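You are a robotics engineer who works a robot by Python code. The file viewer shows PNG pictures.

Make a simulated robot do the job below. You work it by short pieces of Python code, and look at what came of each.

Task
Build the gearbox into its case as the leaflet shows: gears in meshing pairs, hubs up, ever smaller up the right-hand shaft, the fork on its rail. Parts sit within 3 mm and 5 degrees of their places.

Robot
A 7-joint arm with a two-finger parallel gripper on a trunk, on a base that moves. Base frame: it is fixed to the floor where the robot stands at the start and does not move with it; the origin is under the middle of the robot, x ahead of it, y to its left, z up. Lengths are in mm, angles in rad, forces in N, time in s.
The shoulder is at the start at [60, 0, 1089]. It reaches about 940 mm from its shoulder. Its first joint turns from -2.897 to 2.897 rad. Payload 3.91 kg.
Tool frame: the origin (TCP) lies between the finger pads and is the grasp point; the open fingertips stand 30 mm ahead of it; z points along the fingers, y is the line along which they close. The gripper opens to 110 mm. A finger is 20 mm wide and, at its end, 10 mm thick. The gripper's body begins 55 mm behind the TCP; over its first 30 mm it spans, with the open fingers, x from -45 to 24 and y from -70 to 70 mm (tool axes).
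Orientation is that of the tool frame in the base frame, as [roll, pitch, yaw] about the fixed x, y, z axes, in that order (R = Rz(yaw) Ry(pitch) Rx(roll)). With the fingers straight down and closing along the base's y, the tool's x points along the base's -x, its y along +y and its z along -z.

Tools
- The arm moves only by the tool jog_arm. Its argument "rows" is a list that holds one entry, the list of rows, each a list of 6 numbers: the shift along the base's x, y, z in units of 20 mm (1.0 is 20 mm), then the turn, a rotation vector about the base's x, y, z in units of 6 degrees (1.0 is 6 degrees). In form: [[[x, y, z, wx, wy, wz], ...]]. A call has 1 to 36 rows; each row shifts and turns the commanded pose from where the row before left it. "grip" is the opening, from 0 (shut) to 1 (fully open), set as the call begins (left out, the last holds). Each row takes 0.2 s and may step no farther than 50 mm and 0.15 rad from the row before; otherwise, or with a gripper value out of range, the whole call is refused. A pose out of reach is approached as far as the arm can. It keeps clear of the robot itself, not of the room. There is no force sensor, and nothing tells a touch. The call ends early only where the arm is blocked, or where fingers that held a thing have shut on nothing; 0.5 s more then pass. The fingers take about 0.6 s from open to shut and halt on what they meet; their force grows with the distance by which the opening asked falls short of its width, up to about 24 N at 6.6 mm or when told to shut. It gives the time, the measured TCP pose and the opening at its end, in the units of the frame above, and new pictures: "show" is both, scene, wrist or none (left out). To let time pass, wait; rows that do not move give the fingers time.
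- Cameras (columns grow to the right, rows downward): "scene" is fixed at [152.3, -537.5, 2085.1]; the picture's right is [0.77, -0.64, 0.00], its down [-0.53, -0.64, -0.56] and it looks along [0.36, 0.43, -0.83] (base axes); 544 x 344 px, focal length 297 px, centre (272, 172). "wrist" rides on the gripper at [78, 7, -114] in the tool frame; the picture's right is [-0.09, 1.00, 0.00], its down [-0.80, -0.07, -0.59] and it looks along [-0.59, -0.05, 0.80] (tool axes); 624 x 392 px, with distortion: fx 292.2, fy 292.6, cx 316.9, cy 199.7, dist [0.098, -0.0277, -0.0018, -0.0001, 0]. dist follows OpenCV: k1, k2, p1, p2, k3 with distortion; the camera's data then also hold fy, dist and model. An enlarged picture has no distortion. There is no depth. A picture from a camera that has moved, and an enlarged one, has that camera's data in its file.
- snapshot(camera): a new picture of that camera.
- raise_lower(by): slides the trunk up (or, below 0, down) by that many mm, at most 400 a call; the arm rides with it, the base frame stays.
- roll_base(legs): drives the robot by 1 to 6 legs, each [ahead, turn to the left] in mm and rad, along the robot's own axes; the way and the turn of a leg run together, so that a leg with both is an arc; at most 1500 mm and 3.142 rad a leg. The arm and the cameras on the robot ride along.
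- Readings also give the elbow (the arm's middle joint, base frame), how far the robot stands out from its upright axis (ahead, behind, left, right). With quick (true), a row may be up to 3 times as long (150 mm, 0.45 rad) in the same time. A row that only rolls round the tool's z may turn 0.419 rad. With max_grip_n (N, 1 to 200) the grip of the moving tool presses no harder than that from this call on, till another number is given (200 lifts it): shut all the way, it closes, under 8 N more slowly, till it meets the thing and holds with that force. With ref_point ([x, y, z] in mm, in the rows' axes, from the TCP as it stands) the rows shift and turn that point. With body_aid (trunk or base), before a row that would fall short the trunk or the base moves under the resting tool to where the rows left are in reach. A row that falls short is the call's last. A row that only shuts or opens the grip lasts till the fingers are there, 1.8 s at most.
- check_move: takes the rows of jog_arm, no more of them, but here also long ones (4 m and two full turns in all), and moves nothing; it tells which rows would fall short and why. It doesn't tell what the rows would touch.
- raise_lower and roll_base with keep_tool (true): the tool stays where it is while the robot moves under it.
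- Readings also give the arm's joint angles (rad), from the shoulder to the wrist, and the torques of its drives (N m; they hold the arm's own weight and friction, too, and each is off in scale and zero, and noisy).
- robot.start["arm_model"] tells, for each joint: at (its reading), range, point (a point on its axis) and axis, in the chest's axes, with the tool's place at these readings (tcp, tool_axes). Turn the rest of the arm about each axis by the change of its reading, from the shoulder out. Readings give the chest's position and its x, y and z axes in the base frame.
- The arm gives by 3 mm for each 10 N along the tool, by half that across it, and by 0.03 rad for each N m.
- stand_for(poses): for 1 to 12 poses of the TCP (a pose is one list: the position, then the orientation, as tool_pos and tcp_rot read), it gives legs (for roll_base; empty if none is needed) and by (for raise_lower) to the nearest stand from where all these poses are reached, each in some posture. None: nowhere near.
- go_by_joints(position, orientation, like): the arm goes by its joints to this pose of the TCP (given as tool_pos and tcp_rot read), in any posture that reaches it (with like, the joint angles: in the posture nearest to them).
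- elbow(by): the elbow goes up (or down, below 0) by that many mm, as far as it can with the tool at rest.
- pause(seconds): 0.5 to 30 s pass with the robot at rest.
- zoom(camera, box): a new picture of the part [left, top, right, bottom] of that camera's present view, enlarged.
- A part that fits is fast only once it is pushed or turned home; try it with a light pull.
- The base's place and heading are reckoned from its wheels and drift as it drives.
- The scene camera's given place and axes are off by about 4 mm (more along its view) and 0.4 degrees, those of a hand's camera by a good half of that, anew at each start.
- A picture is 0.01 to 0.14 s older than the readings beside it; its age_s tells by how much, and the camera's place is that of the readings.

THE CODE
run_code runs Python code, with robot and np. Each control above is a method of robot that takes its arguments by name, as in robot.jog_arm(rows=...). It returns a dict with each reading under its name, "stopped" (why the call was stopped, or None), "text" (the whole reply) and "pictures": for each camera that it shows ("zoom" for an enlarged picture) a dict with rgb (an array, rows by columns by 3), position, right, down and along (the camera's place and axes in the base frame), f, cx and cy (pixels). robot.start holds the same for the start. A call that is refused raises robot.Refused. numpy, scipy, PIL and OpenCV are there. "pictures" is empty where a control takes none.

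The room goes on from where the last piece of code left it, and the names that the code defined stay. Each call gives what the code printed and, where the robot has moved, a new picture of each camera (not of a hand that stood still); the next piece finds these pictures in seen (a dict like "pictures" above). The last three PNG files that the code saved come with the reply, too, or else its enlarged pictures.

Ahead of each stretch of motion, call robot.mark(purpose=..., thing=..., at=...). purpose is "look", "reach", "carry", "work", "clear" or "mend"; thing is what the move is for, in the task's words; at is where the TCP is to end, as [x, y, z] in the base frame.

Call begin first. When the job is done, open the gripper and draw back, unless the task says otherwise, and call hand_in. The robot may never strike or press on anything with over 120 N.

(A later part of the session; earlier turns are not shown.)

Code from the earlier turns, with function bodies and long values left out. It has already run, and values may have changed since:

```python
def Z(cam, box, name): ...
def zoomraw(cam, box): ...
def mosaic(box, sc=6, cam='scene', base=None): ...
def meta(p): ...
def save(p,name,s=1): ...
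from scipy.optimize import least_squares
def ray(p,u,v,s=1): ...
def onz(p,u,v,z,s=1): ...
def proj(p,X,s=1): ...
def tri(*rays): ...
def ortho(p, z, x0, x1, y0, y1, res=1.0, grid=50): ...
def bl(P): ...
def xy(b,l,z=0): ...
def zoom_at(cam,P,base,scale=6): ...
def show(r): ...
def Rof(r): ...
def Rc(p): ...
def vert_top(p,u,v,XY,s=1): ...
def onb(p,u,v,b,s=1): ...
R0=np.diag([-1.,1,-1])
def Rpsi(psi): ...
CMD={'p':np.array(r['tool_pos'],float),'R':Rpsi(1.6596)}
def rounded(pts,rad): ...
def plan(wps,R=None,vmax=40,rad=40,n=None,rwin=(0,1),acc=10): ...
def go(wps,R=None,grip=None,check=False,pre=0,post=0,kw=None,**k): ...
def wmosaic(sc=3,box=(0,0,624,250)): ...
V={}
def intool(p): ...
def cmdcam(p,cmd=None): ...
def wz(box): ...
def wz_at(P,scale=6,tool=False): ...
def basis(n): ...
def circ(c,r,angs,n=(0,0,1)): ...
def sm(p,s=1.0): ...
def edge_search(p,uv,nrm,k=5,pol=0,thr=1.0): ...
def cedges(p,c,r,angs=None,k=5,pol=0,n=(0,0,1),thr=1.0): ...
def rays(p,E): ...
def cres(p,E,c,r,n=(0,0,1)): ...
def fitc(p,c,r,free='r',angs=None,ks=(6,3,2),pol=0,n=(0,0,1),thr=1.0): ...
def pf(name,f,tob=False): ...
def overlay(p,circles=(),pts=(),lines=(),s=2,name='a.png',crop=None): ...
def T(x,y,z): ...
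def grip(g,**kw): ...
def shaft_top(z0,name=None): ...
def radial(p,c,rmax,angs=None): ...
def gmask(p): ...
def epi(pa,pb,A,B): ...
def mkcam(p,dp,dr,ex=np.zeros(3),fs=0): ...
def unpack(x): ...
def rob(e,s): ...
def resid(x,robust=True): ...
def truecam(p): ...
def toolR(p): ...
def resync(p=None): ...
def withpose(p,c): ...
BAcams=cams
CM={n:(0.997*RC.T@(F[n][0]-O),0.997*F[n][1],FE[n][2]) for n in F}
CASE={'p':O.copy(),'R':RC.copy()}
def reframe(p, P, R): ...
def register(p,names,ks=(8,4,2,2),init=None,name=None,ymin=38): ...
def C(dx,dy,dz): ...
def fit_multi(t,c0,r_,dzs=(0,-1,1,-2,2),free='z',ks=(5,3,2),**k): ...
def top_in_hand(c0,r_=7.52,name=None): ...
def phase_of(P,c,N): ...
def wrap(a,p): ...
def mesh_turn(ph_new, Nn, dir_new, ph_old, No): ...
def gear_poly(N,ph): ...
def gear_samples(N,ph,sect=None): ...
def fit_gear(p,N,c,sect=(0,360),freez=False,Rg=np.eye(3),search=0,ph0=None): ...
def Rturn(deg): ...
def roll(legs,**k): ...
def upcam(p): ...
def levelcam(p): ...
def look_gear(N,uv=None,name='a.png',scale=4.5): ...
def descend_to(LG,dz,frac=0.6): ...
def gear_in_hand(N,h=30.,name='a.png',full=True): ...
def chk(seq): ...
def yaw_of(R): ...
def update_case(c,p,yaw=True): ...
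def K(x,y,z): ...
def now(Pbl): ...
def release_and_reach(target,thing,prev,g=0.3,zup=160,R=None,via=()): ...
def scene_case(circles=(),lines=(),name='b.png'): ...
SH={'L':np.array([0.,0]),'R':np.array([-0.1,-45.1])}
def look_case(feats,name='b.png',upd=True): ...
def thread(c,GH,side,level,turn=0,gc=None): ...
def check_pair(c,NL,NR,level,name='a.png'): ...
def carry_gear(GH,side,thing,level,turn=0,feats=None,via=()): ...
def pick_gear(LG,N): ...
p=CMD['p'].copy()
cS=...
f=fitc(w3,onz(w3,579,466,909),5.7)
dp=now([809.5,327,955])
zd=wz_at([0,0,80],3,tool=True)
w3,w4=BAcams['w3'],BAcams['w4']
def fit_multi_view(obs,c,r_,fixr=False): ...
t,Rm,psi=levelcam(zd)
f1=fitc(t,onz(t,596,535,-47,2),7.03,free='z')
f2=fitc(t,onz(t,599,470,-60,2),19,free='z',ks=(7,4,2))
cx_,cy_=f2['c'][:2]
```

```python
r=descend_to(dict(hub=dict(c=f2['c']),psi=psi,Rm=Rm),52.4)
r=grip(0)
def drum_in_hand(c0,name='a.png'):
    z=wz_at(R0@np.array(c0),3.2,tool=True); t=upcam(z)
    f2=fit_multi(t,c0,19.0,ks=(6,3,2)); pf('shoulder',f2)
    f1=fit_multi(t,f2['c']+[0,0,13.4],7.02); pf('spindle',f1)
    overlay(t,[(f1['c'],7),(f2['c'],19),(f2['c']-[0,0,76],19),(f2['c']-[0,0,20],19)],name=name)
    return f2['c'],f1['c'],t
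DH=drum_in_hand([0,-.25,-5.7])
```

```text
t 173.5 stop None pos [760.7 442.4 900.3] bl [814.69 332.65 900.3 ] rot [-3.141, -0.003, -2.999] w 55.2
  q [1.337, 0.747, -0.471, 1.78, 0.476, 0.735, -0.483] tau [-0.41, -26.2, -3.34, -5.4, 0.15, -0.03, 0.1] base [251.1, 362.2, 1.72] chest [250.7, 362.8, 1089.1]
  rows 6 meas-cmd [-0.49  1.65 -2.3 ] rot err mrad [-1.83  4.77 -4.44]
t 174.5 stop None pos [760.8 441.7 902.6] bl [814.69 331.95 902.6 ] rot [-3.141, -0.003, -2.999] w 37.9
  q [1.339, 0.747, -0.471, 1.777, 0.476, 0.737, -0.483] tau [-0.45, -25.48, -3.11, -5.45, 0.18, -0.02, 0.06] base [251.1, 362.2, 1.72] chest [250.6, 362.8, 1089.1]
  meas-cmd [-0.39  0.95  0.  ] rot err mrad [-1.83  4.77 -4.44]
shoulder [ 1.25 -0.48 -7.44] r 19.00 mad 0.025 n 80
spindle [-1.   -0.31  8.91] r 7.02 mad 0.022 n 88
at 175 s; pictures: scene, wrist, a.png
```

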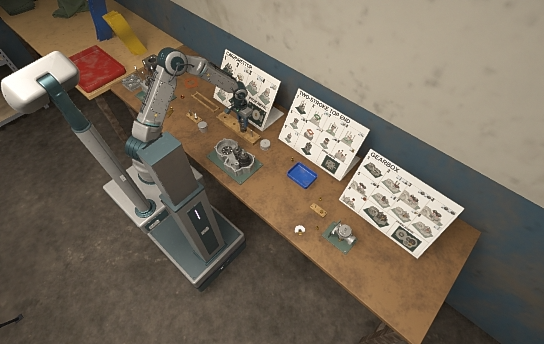

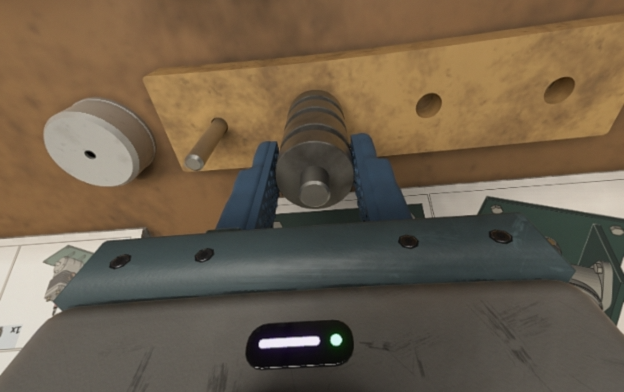

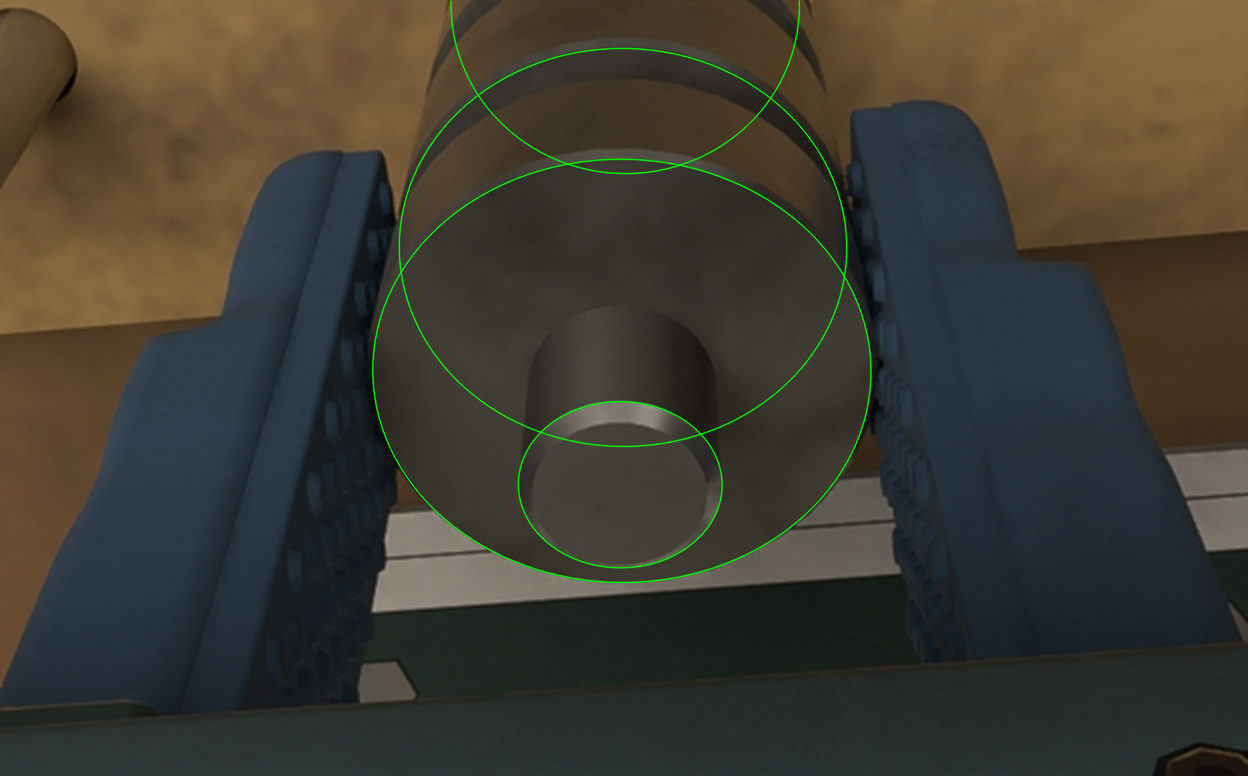

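```python
robot.mark(purpose='carry',thing='selector drum',at=K(-50,-7,82).tolist())
p=CMD['p'].copy()
r=go([[p[0],p[1],K(0,0,143)[2]],K(-52,75,143),K(-52,-6,143),K(-50,-6.5,122)],grip=0,vmax=25,acc=5,rad=[35,45,15])
if r['stopped']: resync()
c=look_case(['lug0','lug1','lug2','lug5','lug6','lug8','big','post','postc'])
zd2=wz_at([0,0,35],2.6,tool=True); save(zd2,'a.png',2)
scene_case(name='c.png')
```

```text
t 178.8 stop None pos [572.6 281.6 952.4] bl [606.11 199.49 952.4 ] rot [-3.141, -0.001, -2.999] w 37.9
  q [1.573, 0.361, -0.623, 2.311, 0.391, 0.571, -0.918] tau [-0.08, -16.08, -1.6, -5.42, 0.15, 0.09, 0.09] base [251.1, 362.2, 1.72] chest [250.8, 362.7, 1089.1]
  rows 20 meas-cmd [0.39 0.9  0.11] rot err mrad [-1.54  2.79 -4.44]
reg [-0.83  0.25  0.79  0.23  1.45 -0.71] {'lug0': (72, 0.12), 'lug1': (72, 0.09), 'lug2': (18, 0.16), 'lug5': (72, 0.04), 'lug6': (72, 0.06), 'lug8': (72, 0.09), 'big': (72, 0.2), 'post': (72, 0.25), 'postc': (37, 0.06)}
  TCP in case [-49.72  -5.73 121.77] tilt/yaw mrad [ 0.05  3.   -3.76]
case now [655.28 204.78 830.52] 0.14703000341235567
at 179 s; pictures: scene, wrist, b.png, a.png, c.png
```

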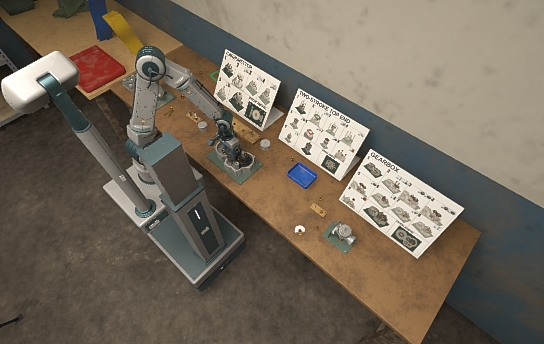

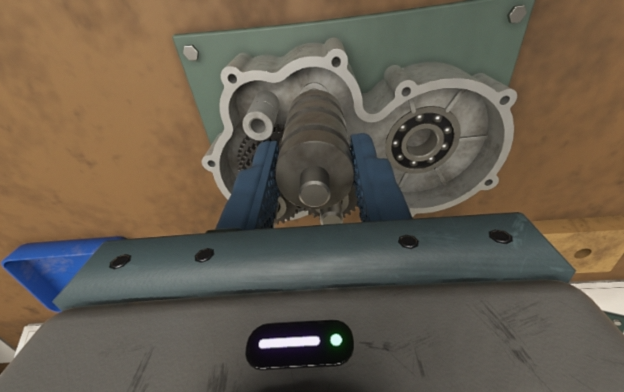

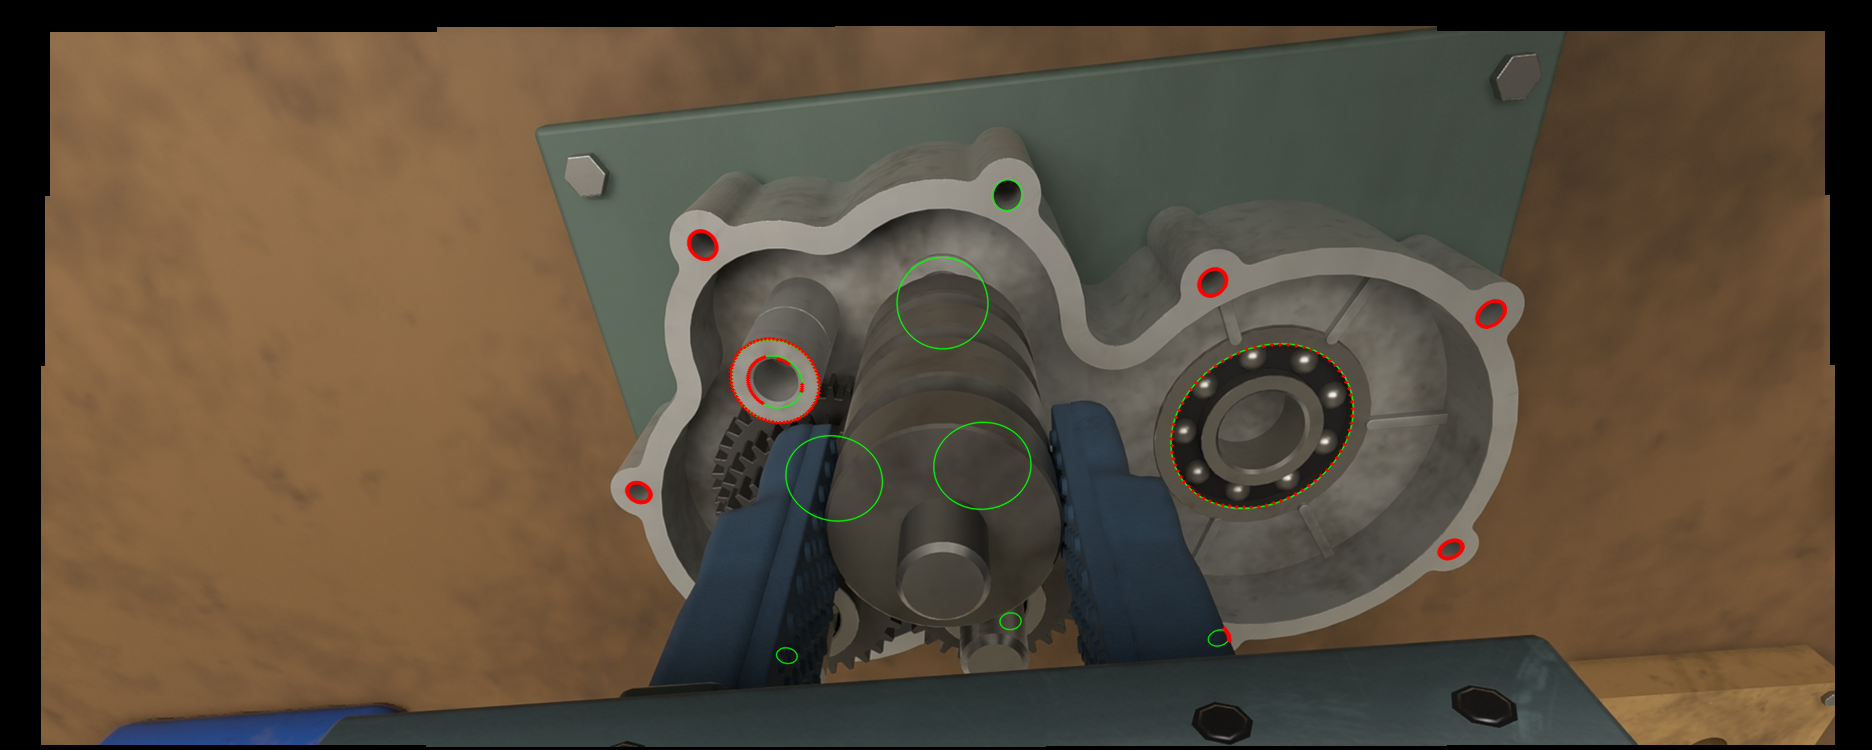

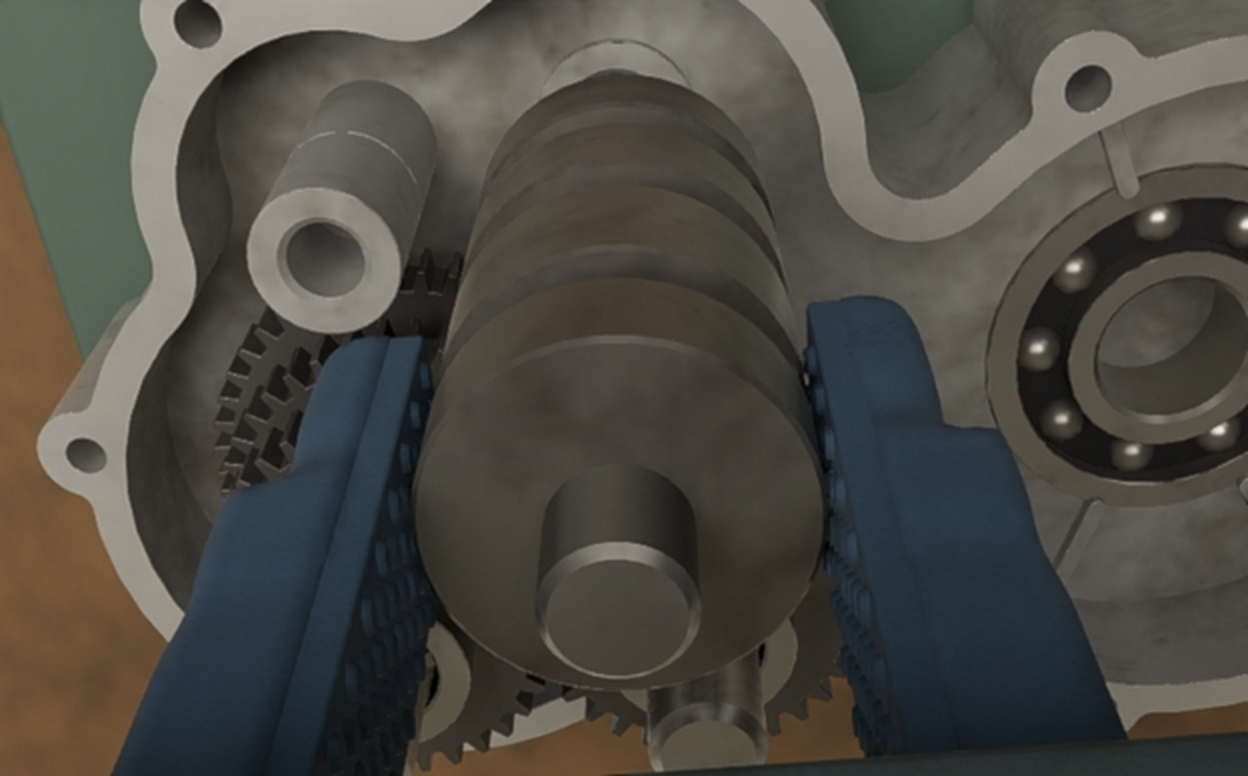

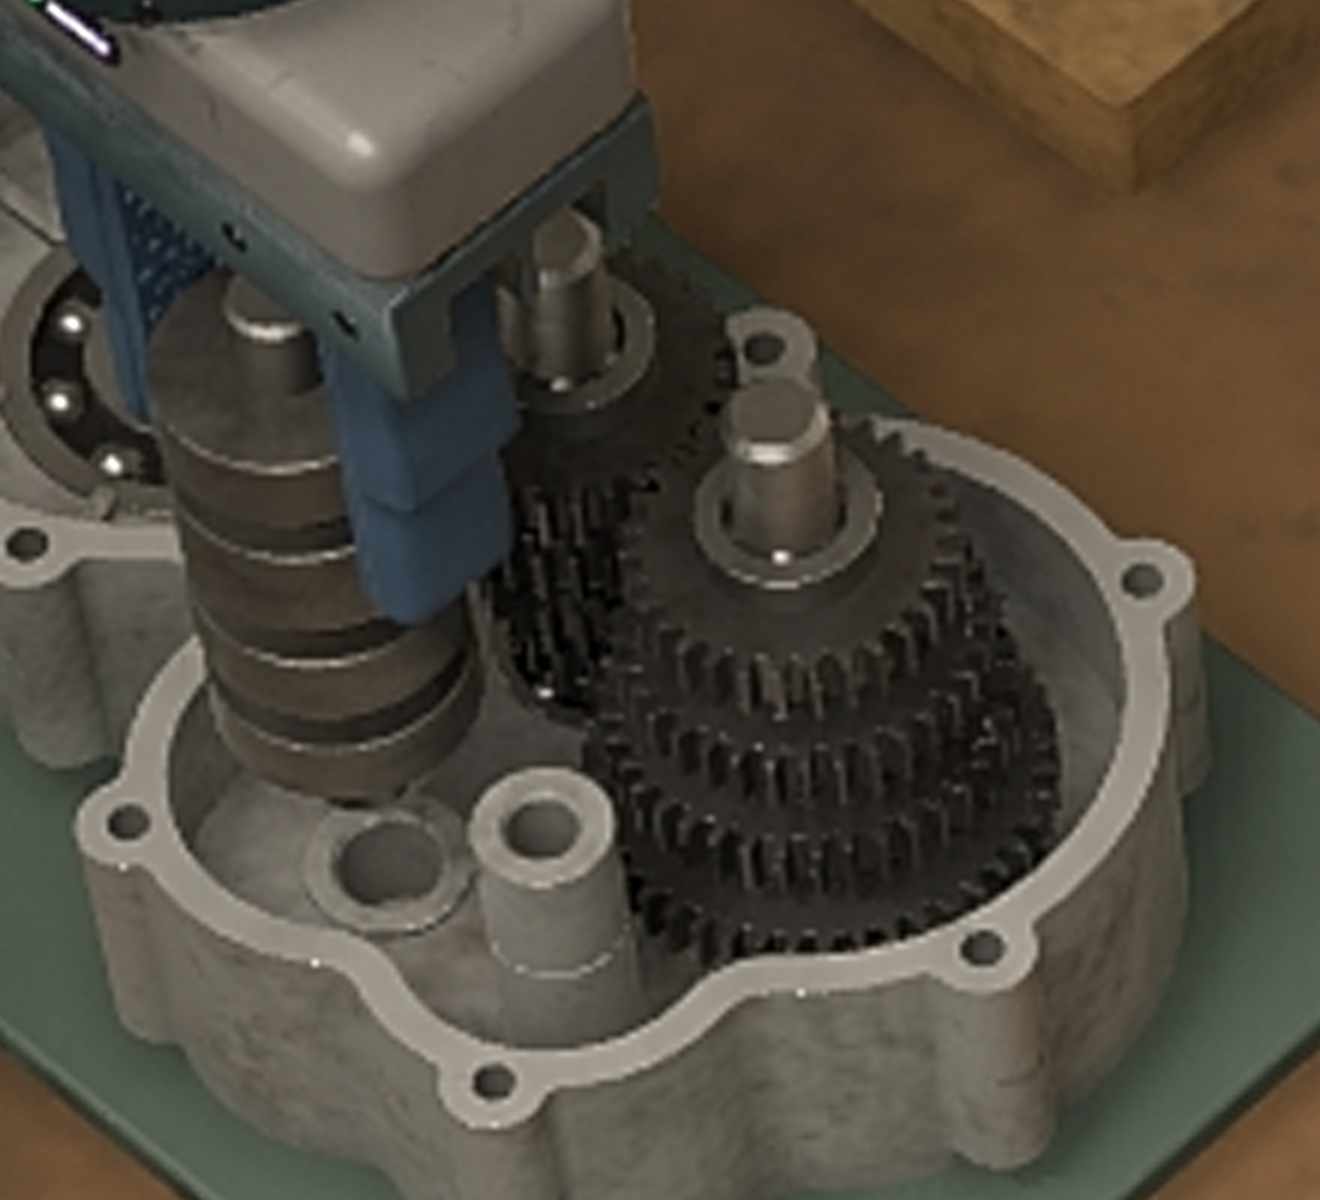

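```python
c=register(V['w%d'%len(V)],['lug0','lug1','lug5','lug6','lug7','lug8','big','post'])
t,_,_=levelcam(zd); near=np.r_[125:236:2]
ref=[]
for dz in (0,-11.7,-19.8,-43.5,-63.5,-75):
    zc=f2['c'][2]+dz
    for k in (2,1.5):
        E=cedges(t,[cx_,cy_,zc],19,near,k); zc=least_squares(lambda x:cres(t,E,[cx_,cy_,x[0]],19),[zc],loss='cauchy',f_scale=.06).x[0]
    ref.append(zc-f1['c'][2])
print(np.array(ref))
cd=withpose(zd2,c); fs_=fit_multi(cd,c['P']+c['R']@(R0@np.array([-1,-.3,8.9])),7.02); pf('spindle',fs_); cs=[(fs_['c'],7)]
for dz in ref:
    f=fitc(cd,fs_['c']+[0,0,dz],19,free='',angs=near,ks=(2.5,1.5)); pf('edge',f); cs.append((f['c'],19))
overlay(cd,cs); print(CM['drum'][0])
scene_case([cs[1],cs[3],cs[5],cs[6]],name='c.png')
```

```text
reg [-1.15 -0.43  1.04 -0.08  1.36 -0.86] {'lug0': (72, 0.12), 'lug1': (72, 0.09), 'lug5': (72, 0.04), 'lug6': (72, 0.05), 'lug7': (72, 0.17), 'lug8': (72, 0.07), 'big': (72, 0.2), 'post': (72, 0.24)}
  TCP in case [-49.75  -5.68 121.8 ] tilt/yaw mrad [-0.27  2.9  -3.9 ]
[-13.32 -25.23 -33.15 -56.85 -76.63 -87.44]
spindle [-50.86  -5.97 130.91] r 7.02 mad 0.022 n 87
edge [-50.8   -5.91 117.59] r 19.00 mad 0.019 n 43
edge [-50.78  -5.86 105.68] r 19.00 mad 0.015 n 54
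edge [-50.76  -5.82  97.76] r 19.00 mad 0.030 n 40
edge [-50.75  -5.73  74.05] r 19.00 mad 0.026 n 42
edge [-50.75  -5.66  54.28] r 19.00 mad 0.019 n 38
edge [-50.72  -5.58  43.47] r 19.00 mad 0.018 n 47
[-49.97  -7.02   1.43]
at 179 s; pictures: a.png, c.png
```

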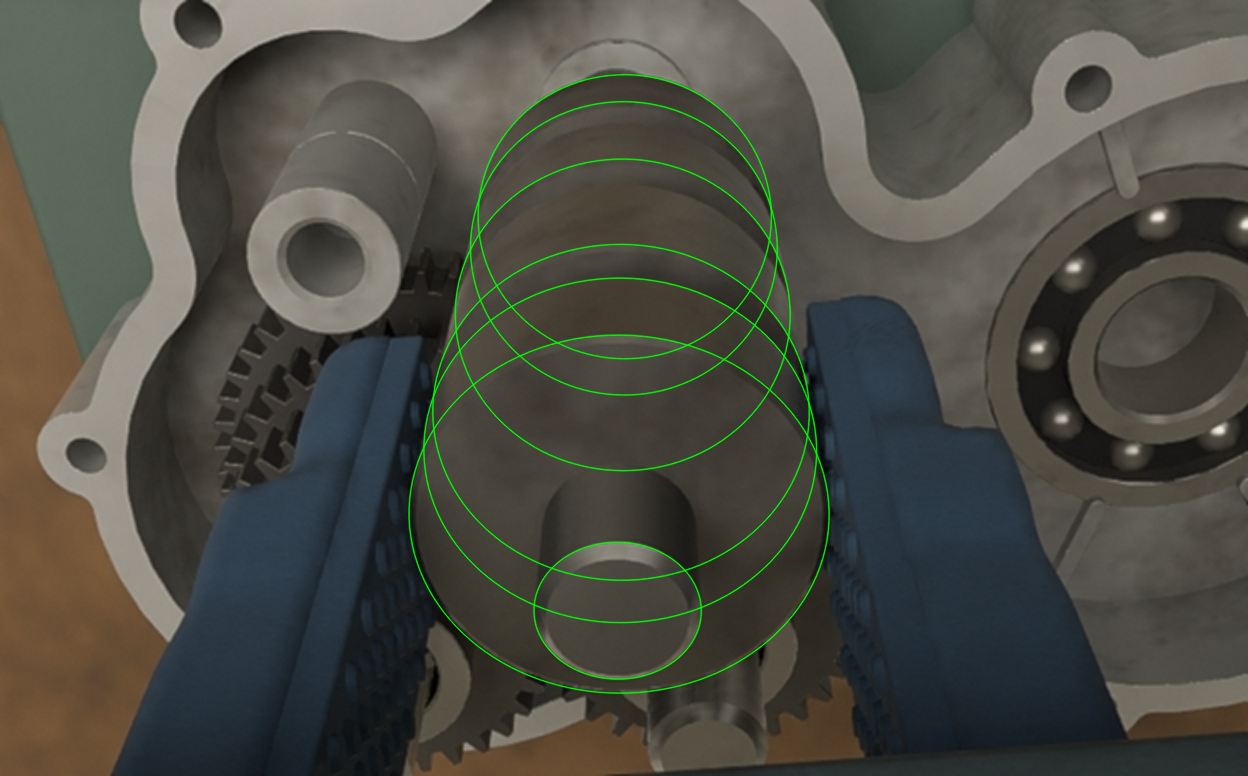

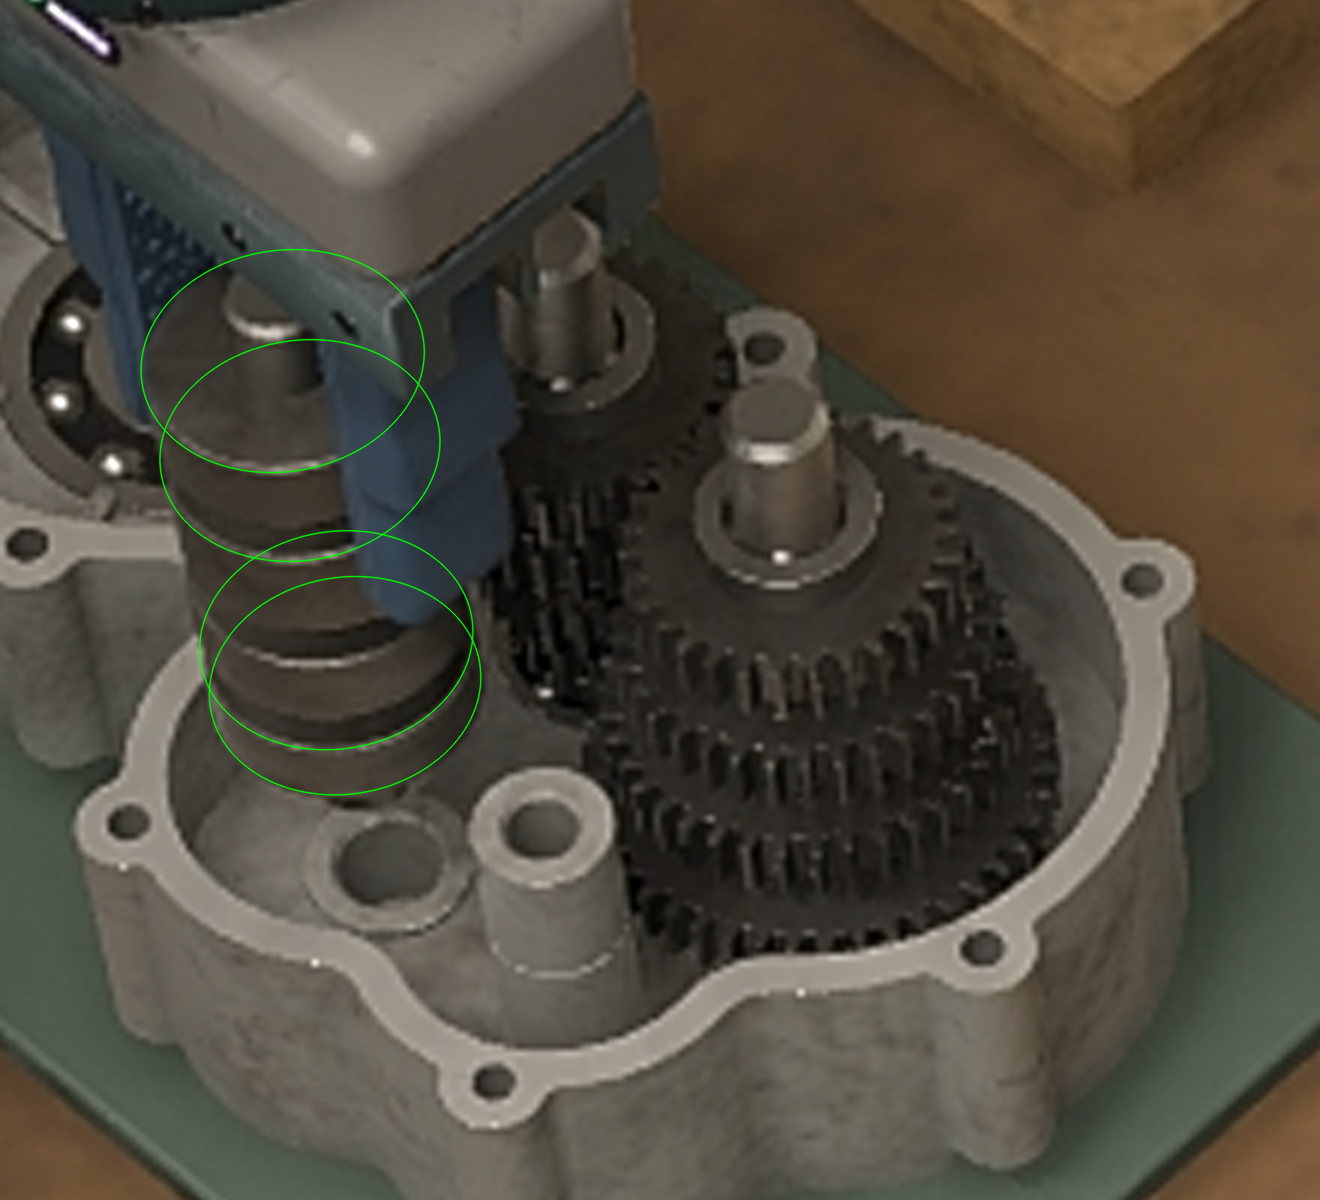

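```python
r=go([C(0.5,-1.4,-10),C(0.5,-1.4,-43.5)],grip=0,vmax=7,acc=3,rad=4)
if r['stopped']: resync()
c=look_case(['lug0','lug1','lug5','lug6','lug7','lug8','big'],upd=False)
zd2=wz_at([0,0,20],2.6,tool=True); cd=withpose(zd2,c)
fs_=fit_multi(cd,c['P']+c['R']@(R0@np.array([-1,-.3,8.9])),7.02); pf('spindle',fs_); cs=[(fs_['c'],7)]
for dz in ref:
    f=fitc(cd,fs_['c']+[0,0,dz],19,free='',angs=near,ks=(2.5,1.5)); pf('edge',f); cs.append((f['c'],19))
overlay(cd,cs); scene_case(name='c.png')
```

```text
t 180.7 stop None pos [572.4 280.5 912. ] bl [605.76 198.43 912.  ] rot [-3.141, -0.001, -2.999] w 37.9
  q [1.672, 0.459, -0.518, 2.323, 0.508, 0.468, -1.026] tau [0.34, -15.23, -1.29, -3.77, 0.15, -0.38, 0.0] base [251.1, 362.2, 1.72] chest [250.5, 362.8, 1089.3]
  rows 9 meas-cmd [-0.51  1.11  3.21] rot err mrad [-1.54  2.79 -4.44]
reg [-0.42 -1.22 -0.9  -1.35  2.75 -0.05] {'lug0': (72, 0.09), 'lug1': (42, 0.06), 'lug5': (72, 0.04), 'lug6': (72, 0.05), 'lug7': (72, 0.16), 'lug8': (72, 0.16), 'big': (69, 0.39)}
  TCP in case [-49.11  -7.12  81.56] tilt/yaw mrad [-0.46  2.94 -4.29]
spindle [-49.95  -7.41  90.3 ] r 7.02 mad 0.019 n 75
edge [-49.97  -7.37  76.98] r 19.00 mad 0.016 n 44
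edge [-49.98  -7.32  65.07] r 19.00 mad 0.016 n 56
edge [-50.02  -7.34  57.15] r 19.00 mad 0.016 n 43
edge [-50.06  -7.23  33.44] r 19.00 mad 0.022 n 46
edge [-50.03  -7.17  13.67] r 19.00 mad 0.021 n 38
edge [-50.04  -7.08   2.86] r 19.00 mad 0.019 n 56
at 181 s; pictures: scene, wrist, b.png, a.png, c.png
```

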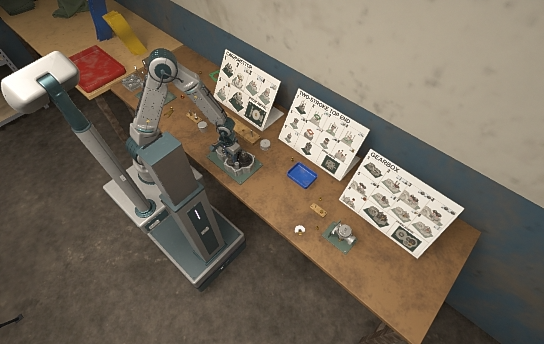

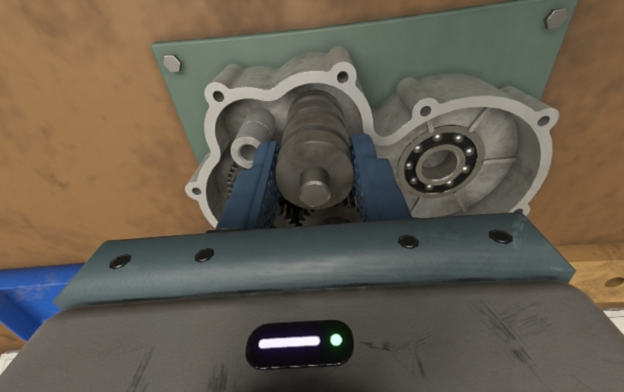

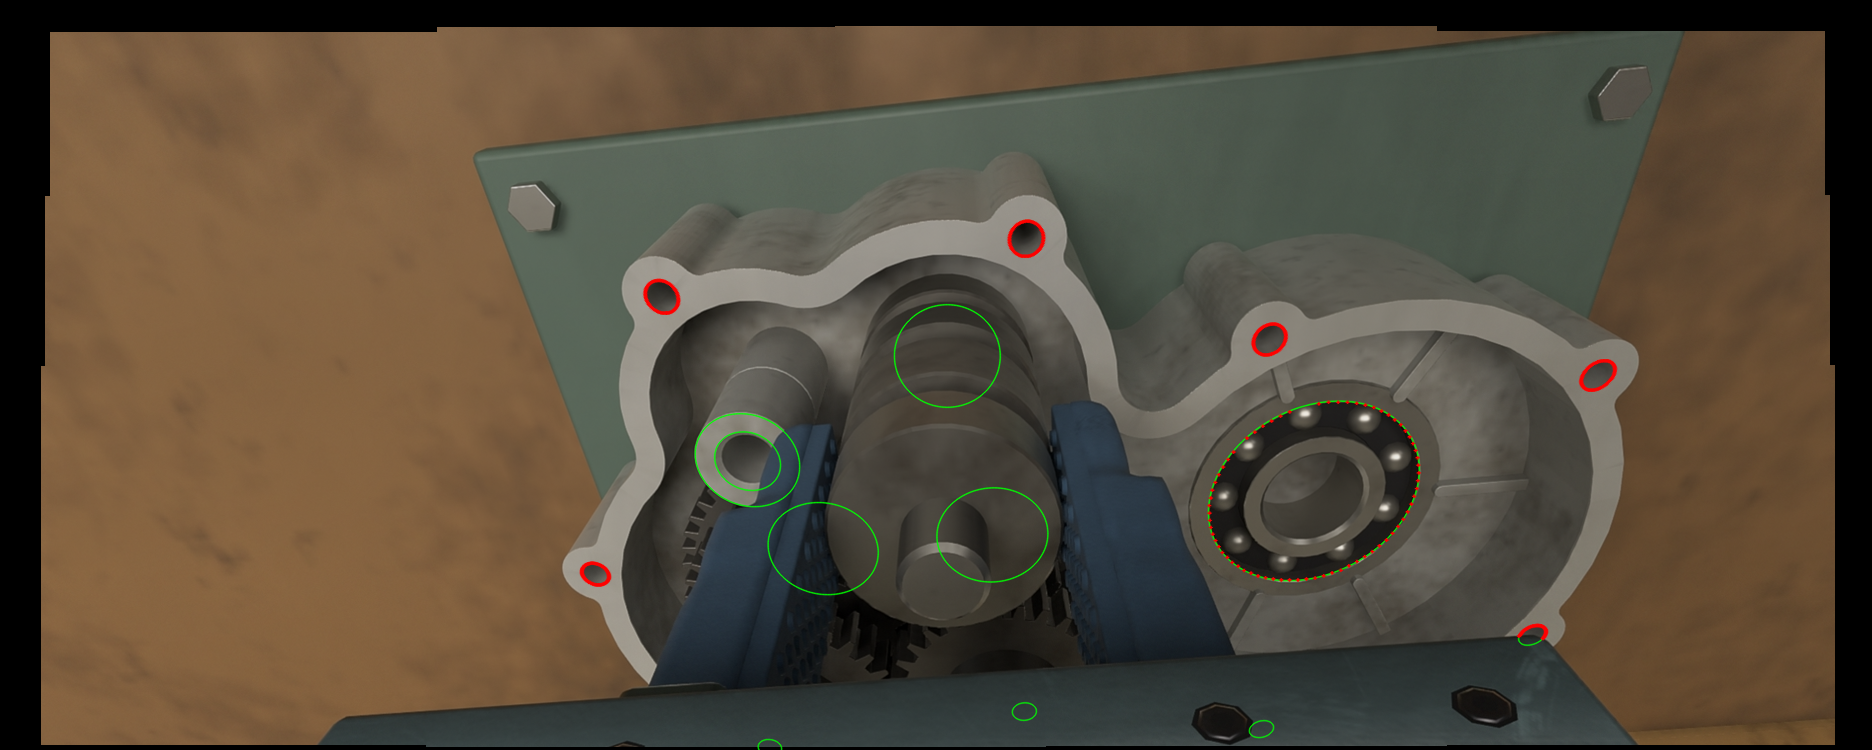

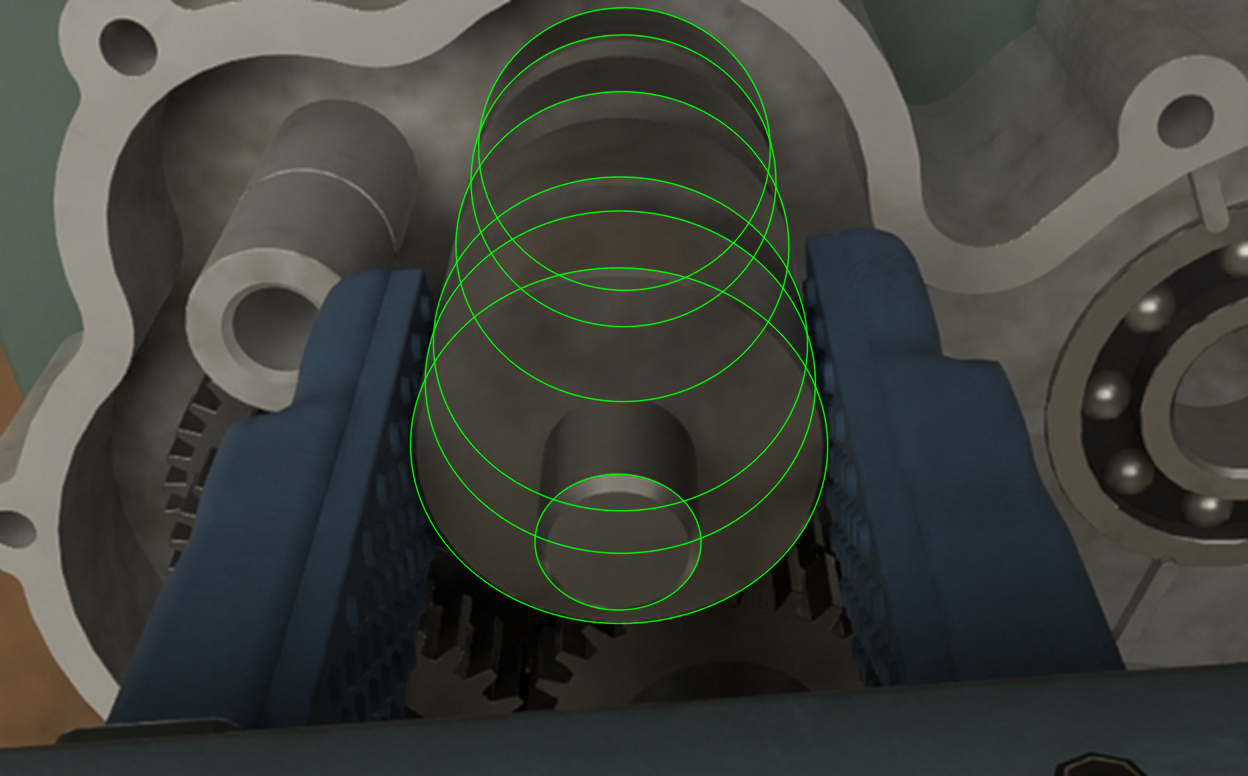

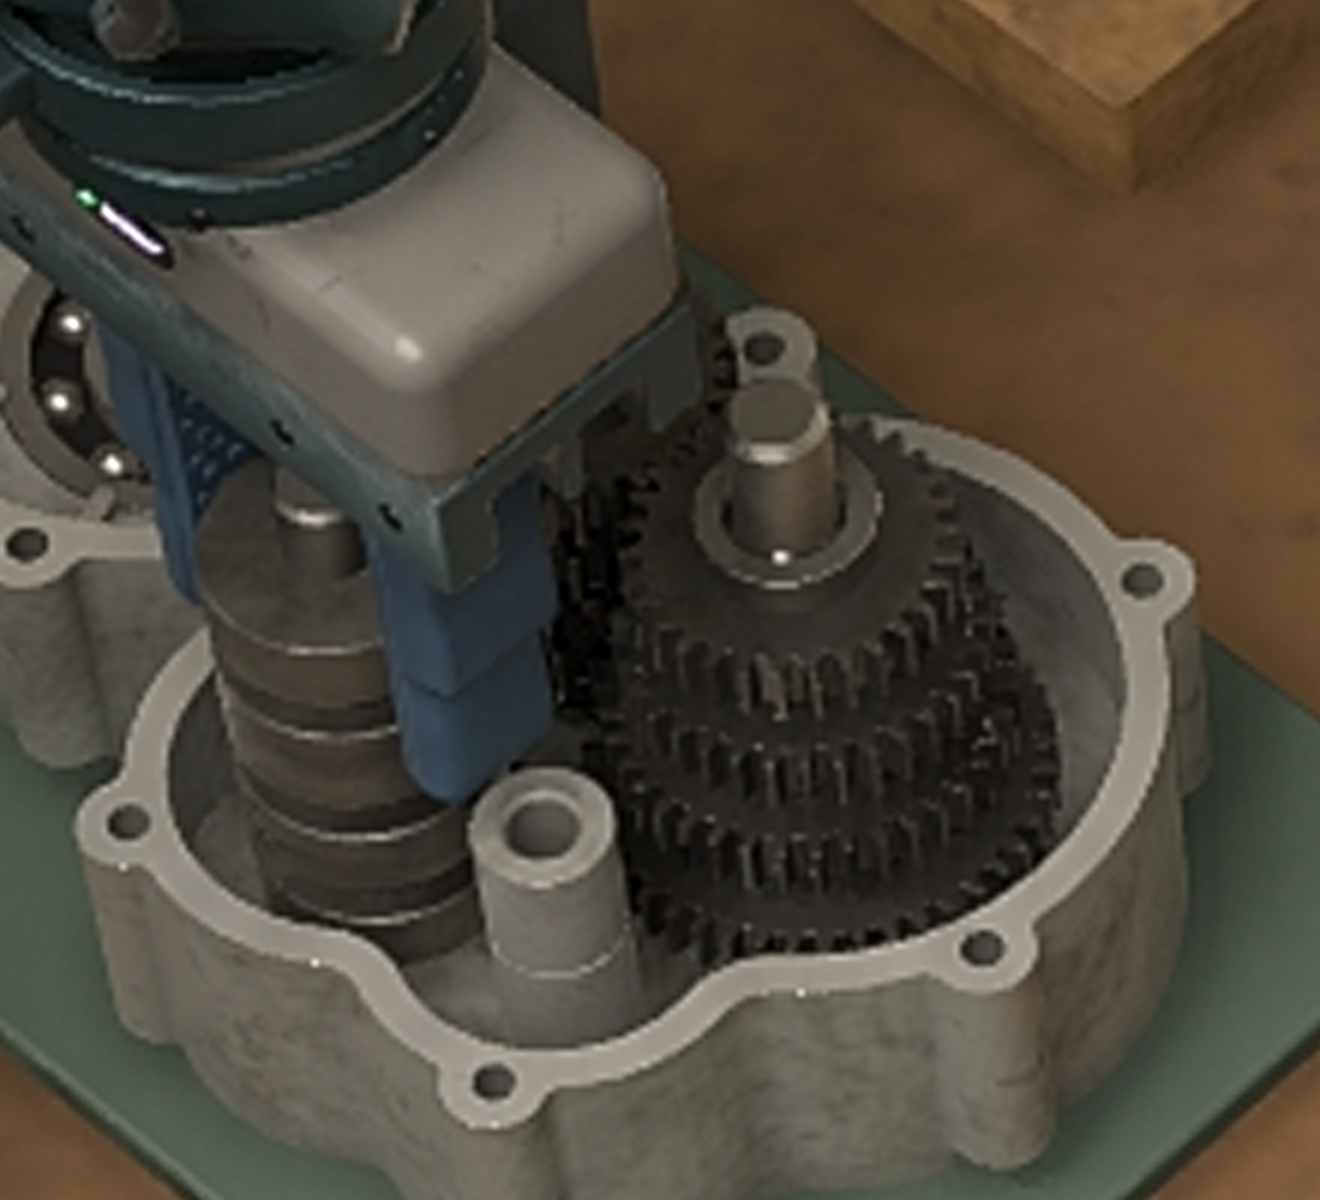

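```python
p=CMD['p'].copy()
robot.mark(purpose='clear',thing='selector drum',at=(p+[0,0,3]).tolist())
r=go([p+[0,0,3]],grip=0.42,post=1)
assert r['width']>44
fp=now([647.7,777.1,890])
robot.mark(purpose='reach',thing='fork',at=[fp[0],fp[1],835])
RF=Rpsi(np.radians(-70.4)); top=K(0,0,152)[2]
wp=[[p[0],p[1],top],[fp[0],fp[1],top],fp]
go(wp,RF,vmax=40,acc=9,rad=[22,60],rwin=(0.15,.8),check=True)
r=go(wp,RF,vmax=40,acc=9,rad=[22,60],rwin=(0.15,.8))
if r['stopped']: resync()
zf=wz_at([0,-20,85],3,tool=True); save(zf,'a.png',2)
scene_case([([-50,-7,77],19),([-50,-7,57.15],19)],name='c.png')
```

```text
t 181.2 stop None pos [572.6 280.4 911.7] bl [605.95 198.3  911.7 ] rot [-3.141, -0.002, -2.992] w 45.9
  q [1.672, 0.459, -0.517, 2.323, 0.506, 0.466, -1.031] tau [-0.47, -17.92, -1.97, -4.16, 0.13, 0.18, 0.18] base [251.1, 362.2, 1.72] chest [250.7, 362.7, 1089.1]
  rows 2 meas-cmd [-0.31  1.01 -0.09] rot err mrad [-1.7   3.77  2.56]
23 every row is in reach
t 186.2 stop None pos [531.4 863.7 891. ] bl [646.02 781.68 891.  ] rot [3.14, -0.001, 1.916] w 45.9
  q [0.319, 0.815, -0.574, 1.745, 0.609, 0.763, 1.745] tau [-0.96, -26.97, -4.66, -5.23, 0.21, -0.07, 0.07] base [251.1, 362.2, 1.72] chest [250.7, 362.9, 1089.1]
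  rows 23 meas-cmd [-0.82  0.51  1.  ] rot err mrad [ 1.48 -1.16  3.12]
at 186 s; pictures: scene, wrist, a.png, c.png
```

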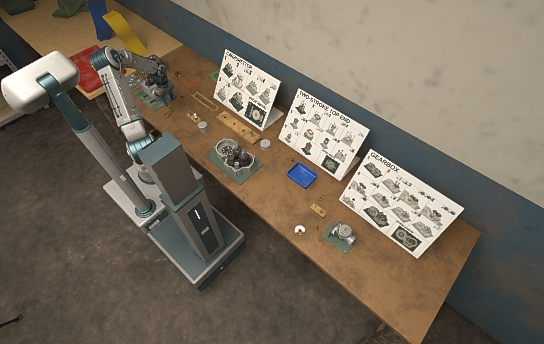

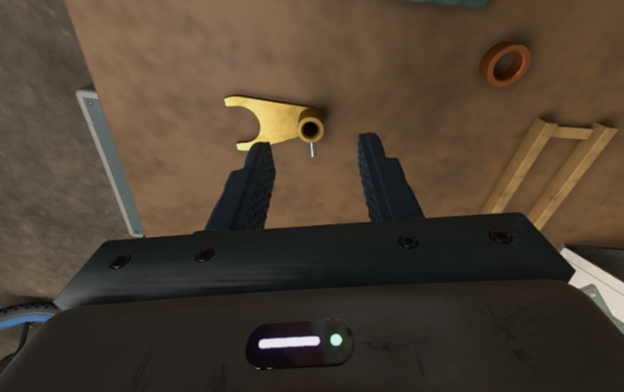

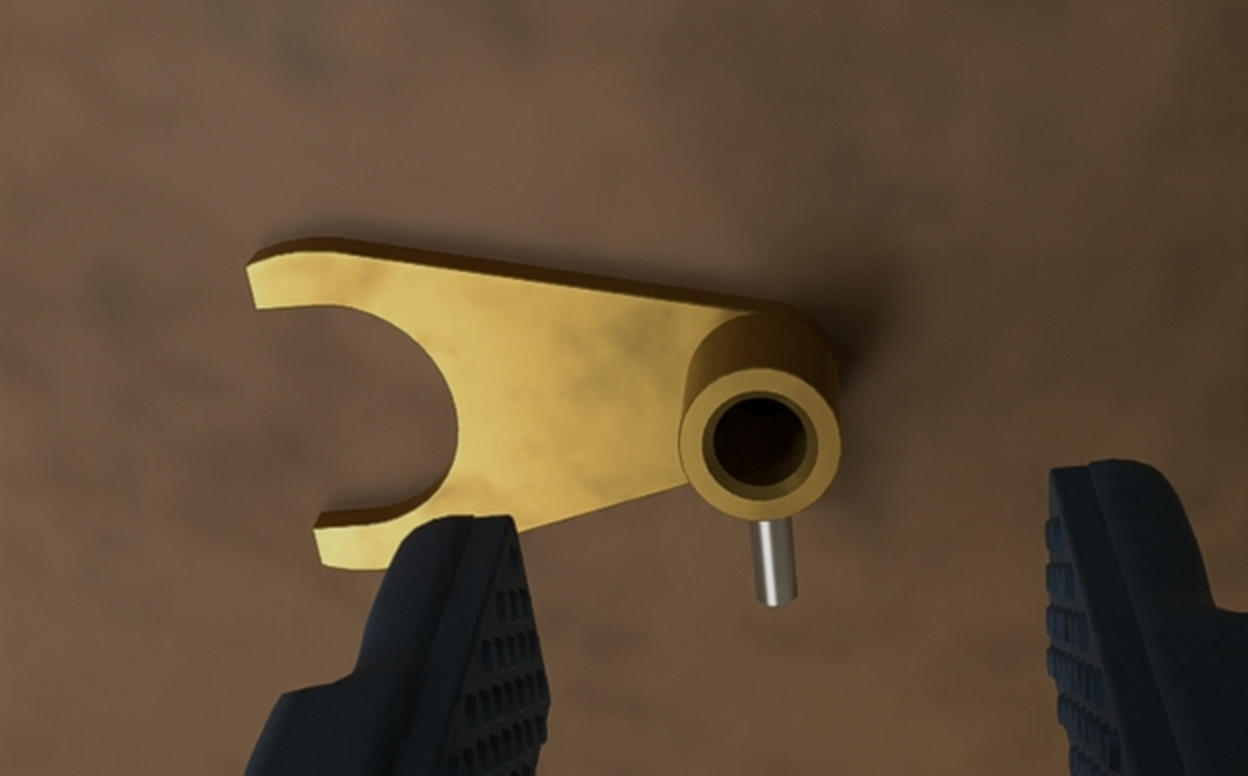

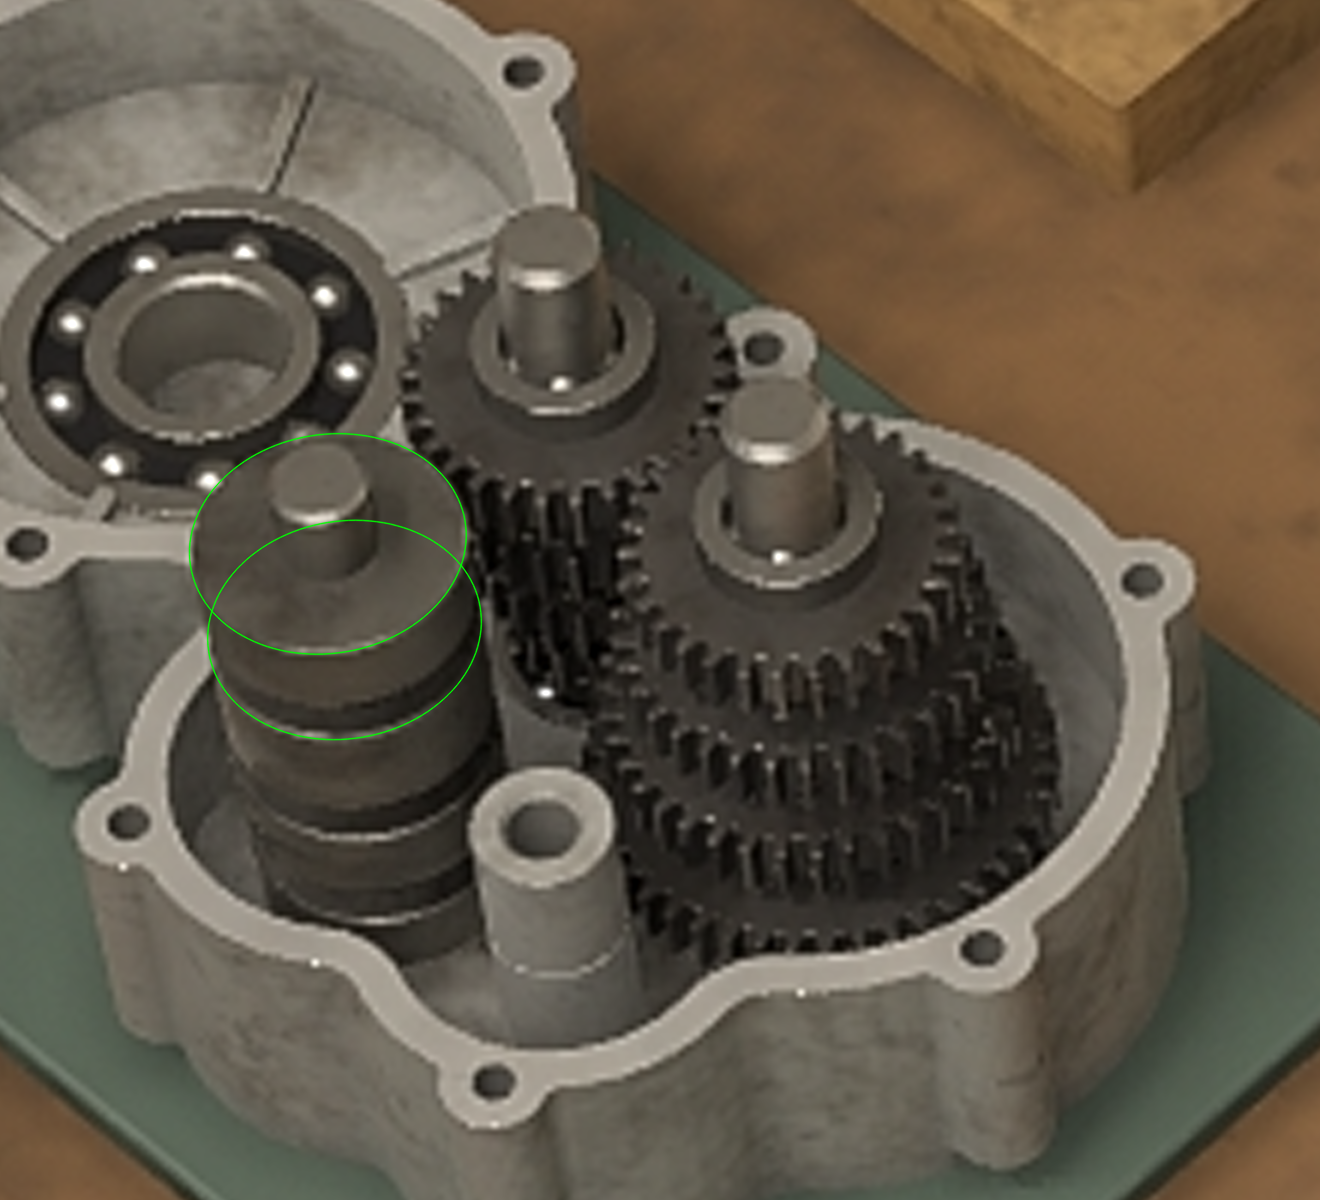

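```python
zf6=wz([215,88,335,163.4]); t,Rm,psi=levelcam(zf6); tf,_,_=levelcam(zf)
zb_=-93.5; zt_=zb_+4.5
fn=fitc(t,onz(tf,335,415,zt_,2),14.2,angs=np.r_[55:181:2],ks=(9,5,3,2)); pf('notch',fn)
fbase=fitc(t,onz(tf,762,383,zt_,2),9,angs=np.r_[190:266:2],free='',ks=(5,3,2)); pf('boss base',fbase)
for h in (18,20,22):
    ft=fitc(t,onz(tf,760,444,zb_+h,2),9,ks=(5,3,2)); pf('boss top h=%d'%h,ft)
for nm,(u,v) in {'tipN out':(246,266),'tipN in':(257,309),'tipF in':(314,531),'tipF out':(322,564),'widest':(325,251)}.items(): print(nm,onz(tf,u,v,zt_,2))
A=onz(tf,320,513,zb_,2); print('thick',A,vert_top(tf,314,531,A,2))
A=onz(tf,520,263,zb_,2); print('thick',A,vert_top(tf,518,277,A,2))
print('pin',[onz(tf,u,v,zb_+15.5,2) for u,v in [(751,522),(791,519),(757,601),(797,596)]])
overlay(t,[(fn['c'],fn['r']),(fbase['c'],9),(ft['c'],ft['r'])],[fn['E']])
zbush=wz([455,30,559,95]); save(zbush,'b.png',2)
```

```text
notch [  3.02 -54.03 -89.  ] r 13.80 mad 0.010 n 63
boss base [  3.84  -3.74 -89.  ] r 9.00 mad 0.012 n 38
boss top h=18 [  5.34  -3.93 -75.5 ] r 9.03 mad 0.018 n 85
boss top h=20 [  4.49  -3.82 -73.5 ] r 8.93 mad 0.018 n 85
boss top h=22 [  3.64  -3.7  -71.5 ] r 8.84 mad 0.018 n 85
tipN out [-15.85 -60.46 -89.  ]
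tipN in [-10.92 -60.55 -89.  ]
tipF in [ 16.98 -61.02 -89.  ]
tipF out [ 21.51 -61.15 -89.  ]
widest [-16.69 -51.14 -89.  ]
thick [ 16.65 -61.16 -93.5 ] [ 16.83 -60.91 -88.69]
thick [-11.99 -30.32 -93.5 ] [-11.82 -30.02 -89.  ]
pin [array([ 15.56,  -6.09, -78.  ]), array([ 15.61,  -1.39, -78.  ]), array([ 25.92,  -6.47, -78.  ]), array([ 25.7 ,  -1.61, -78.  ])]
at 186 s; pictures: a.png, b.png
```

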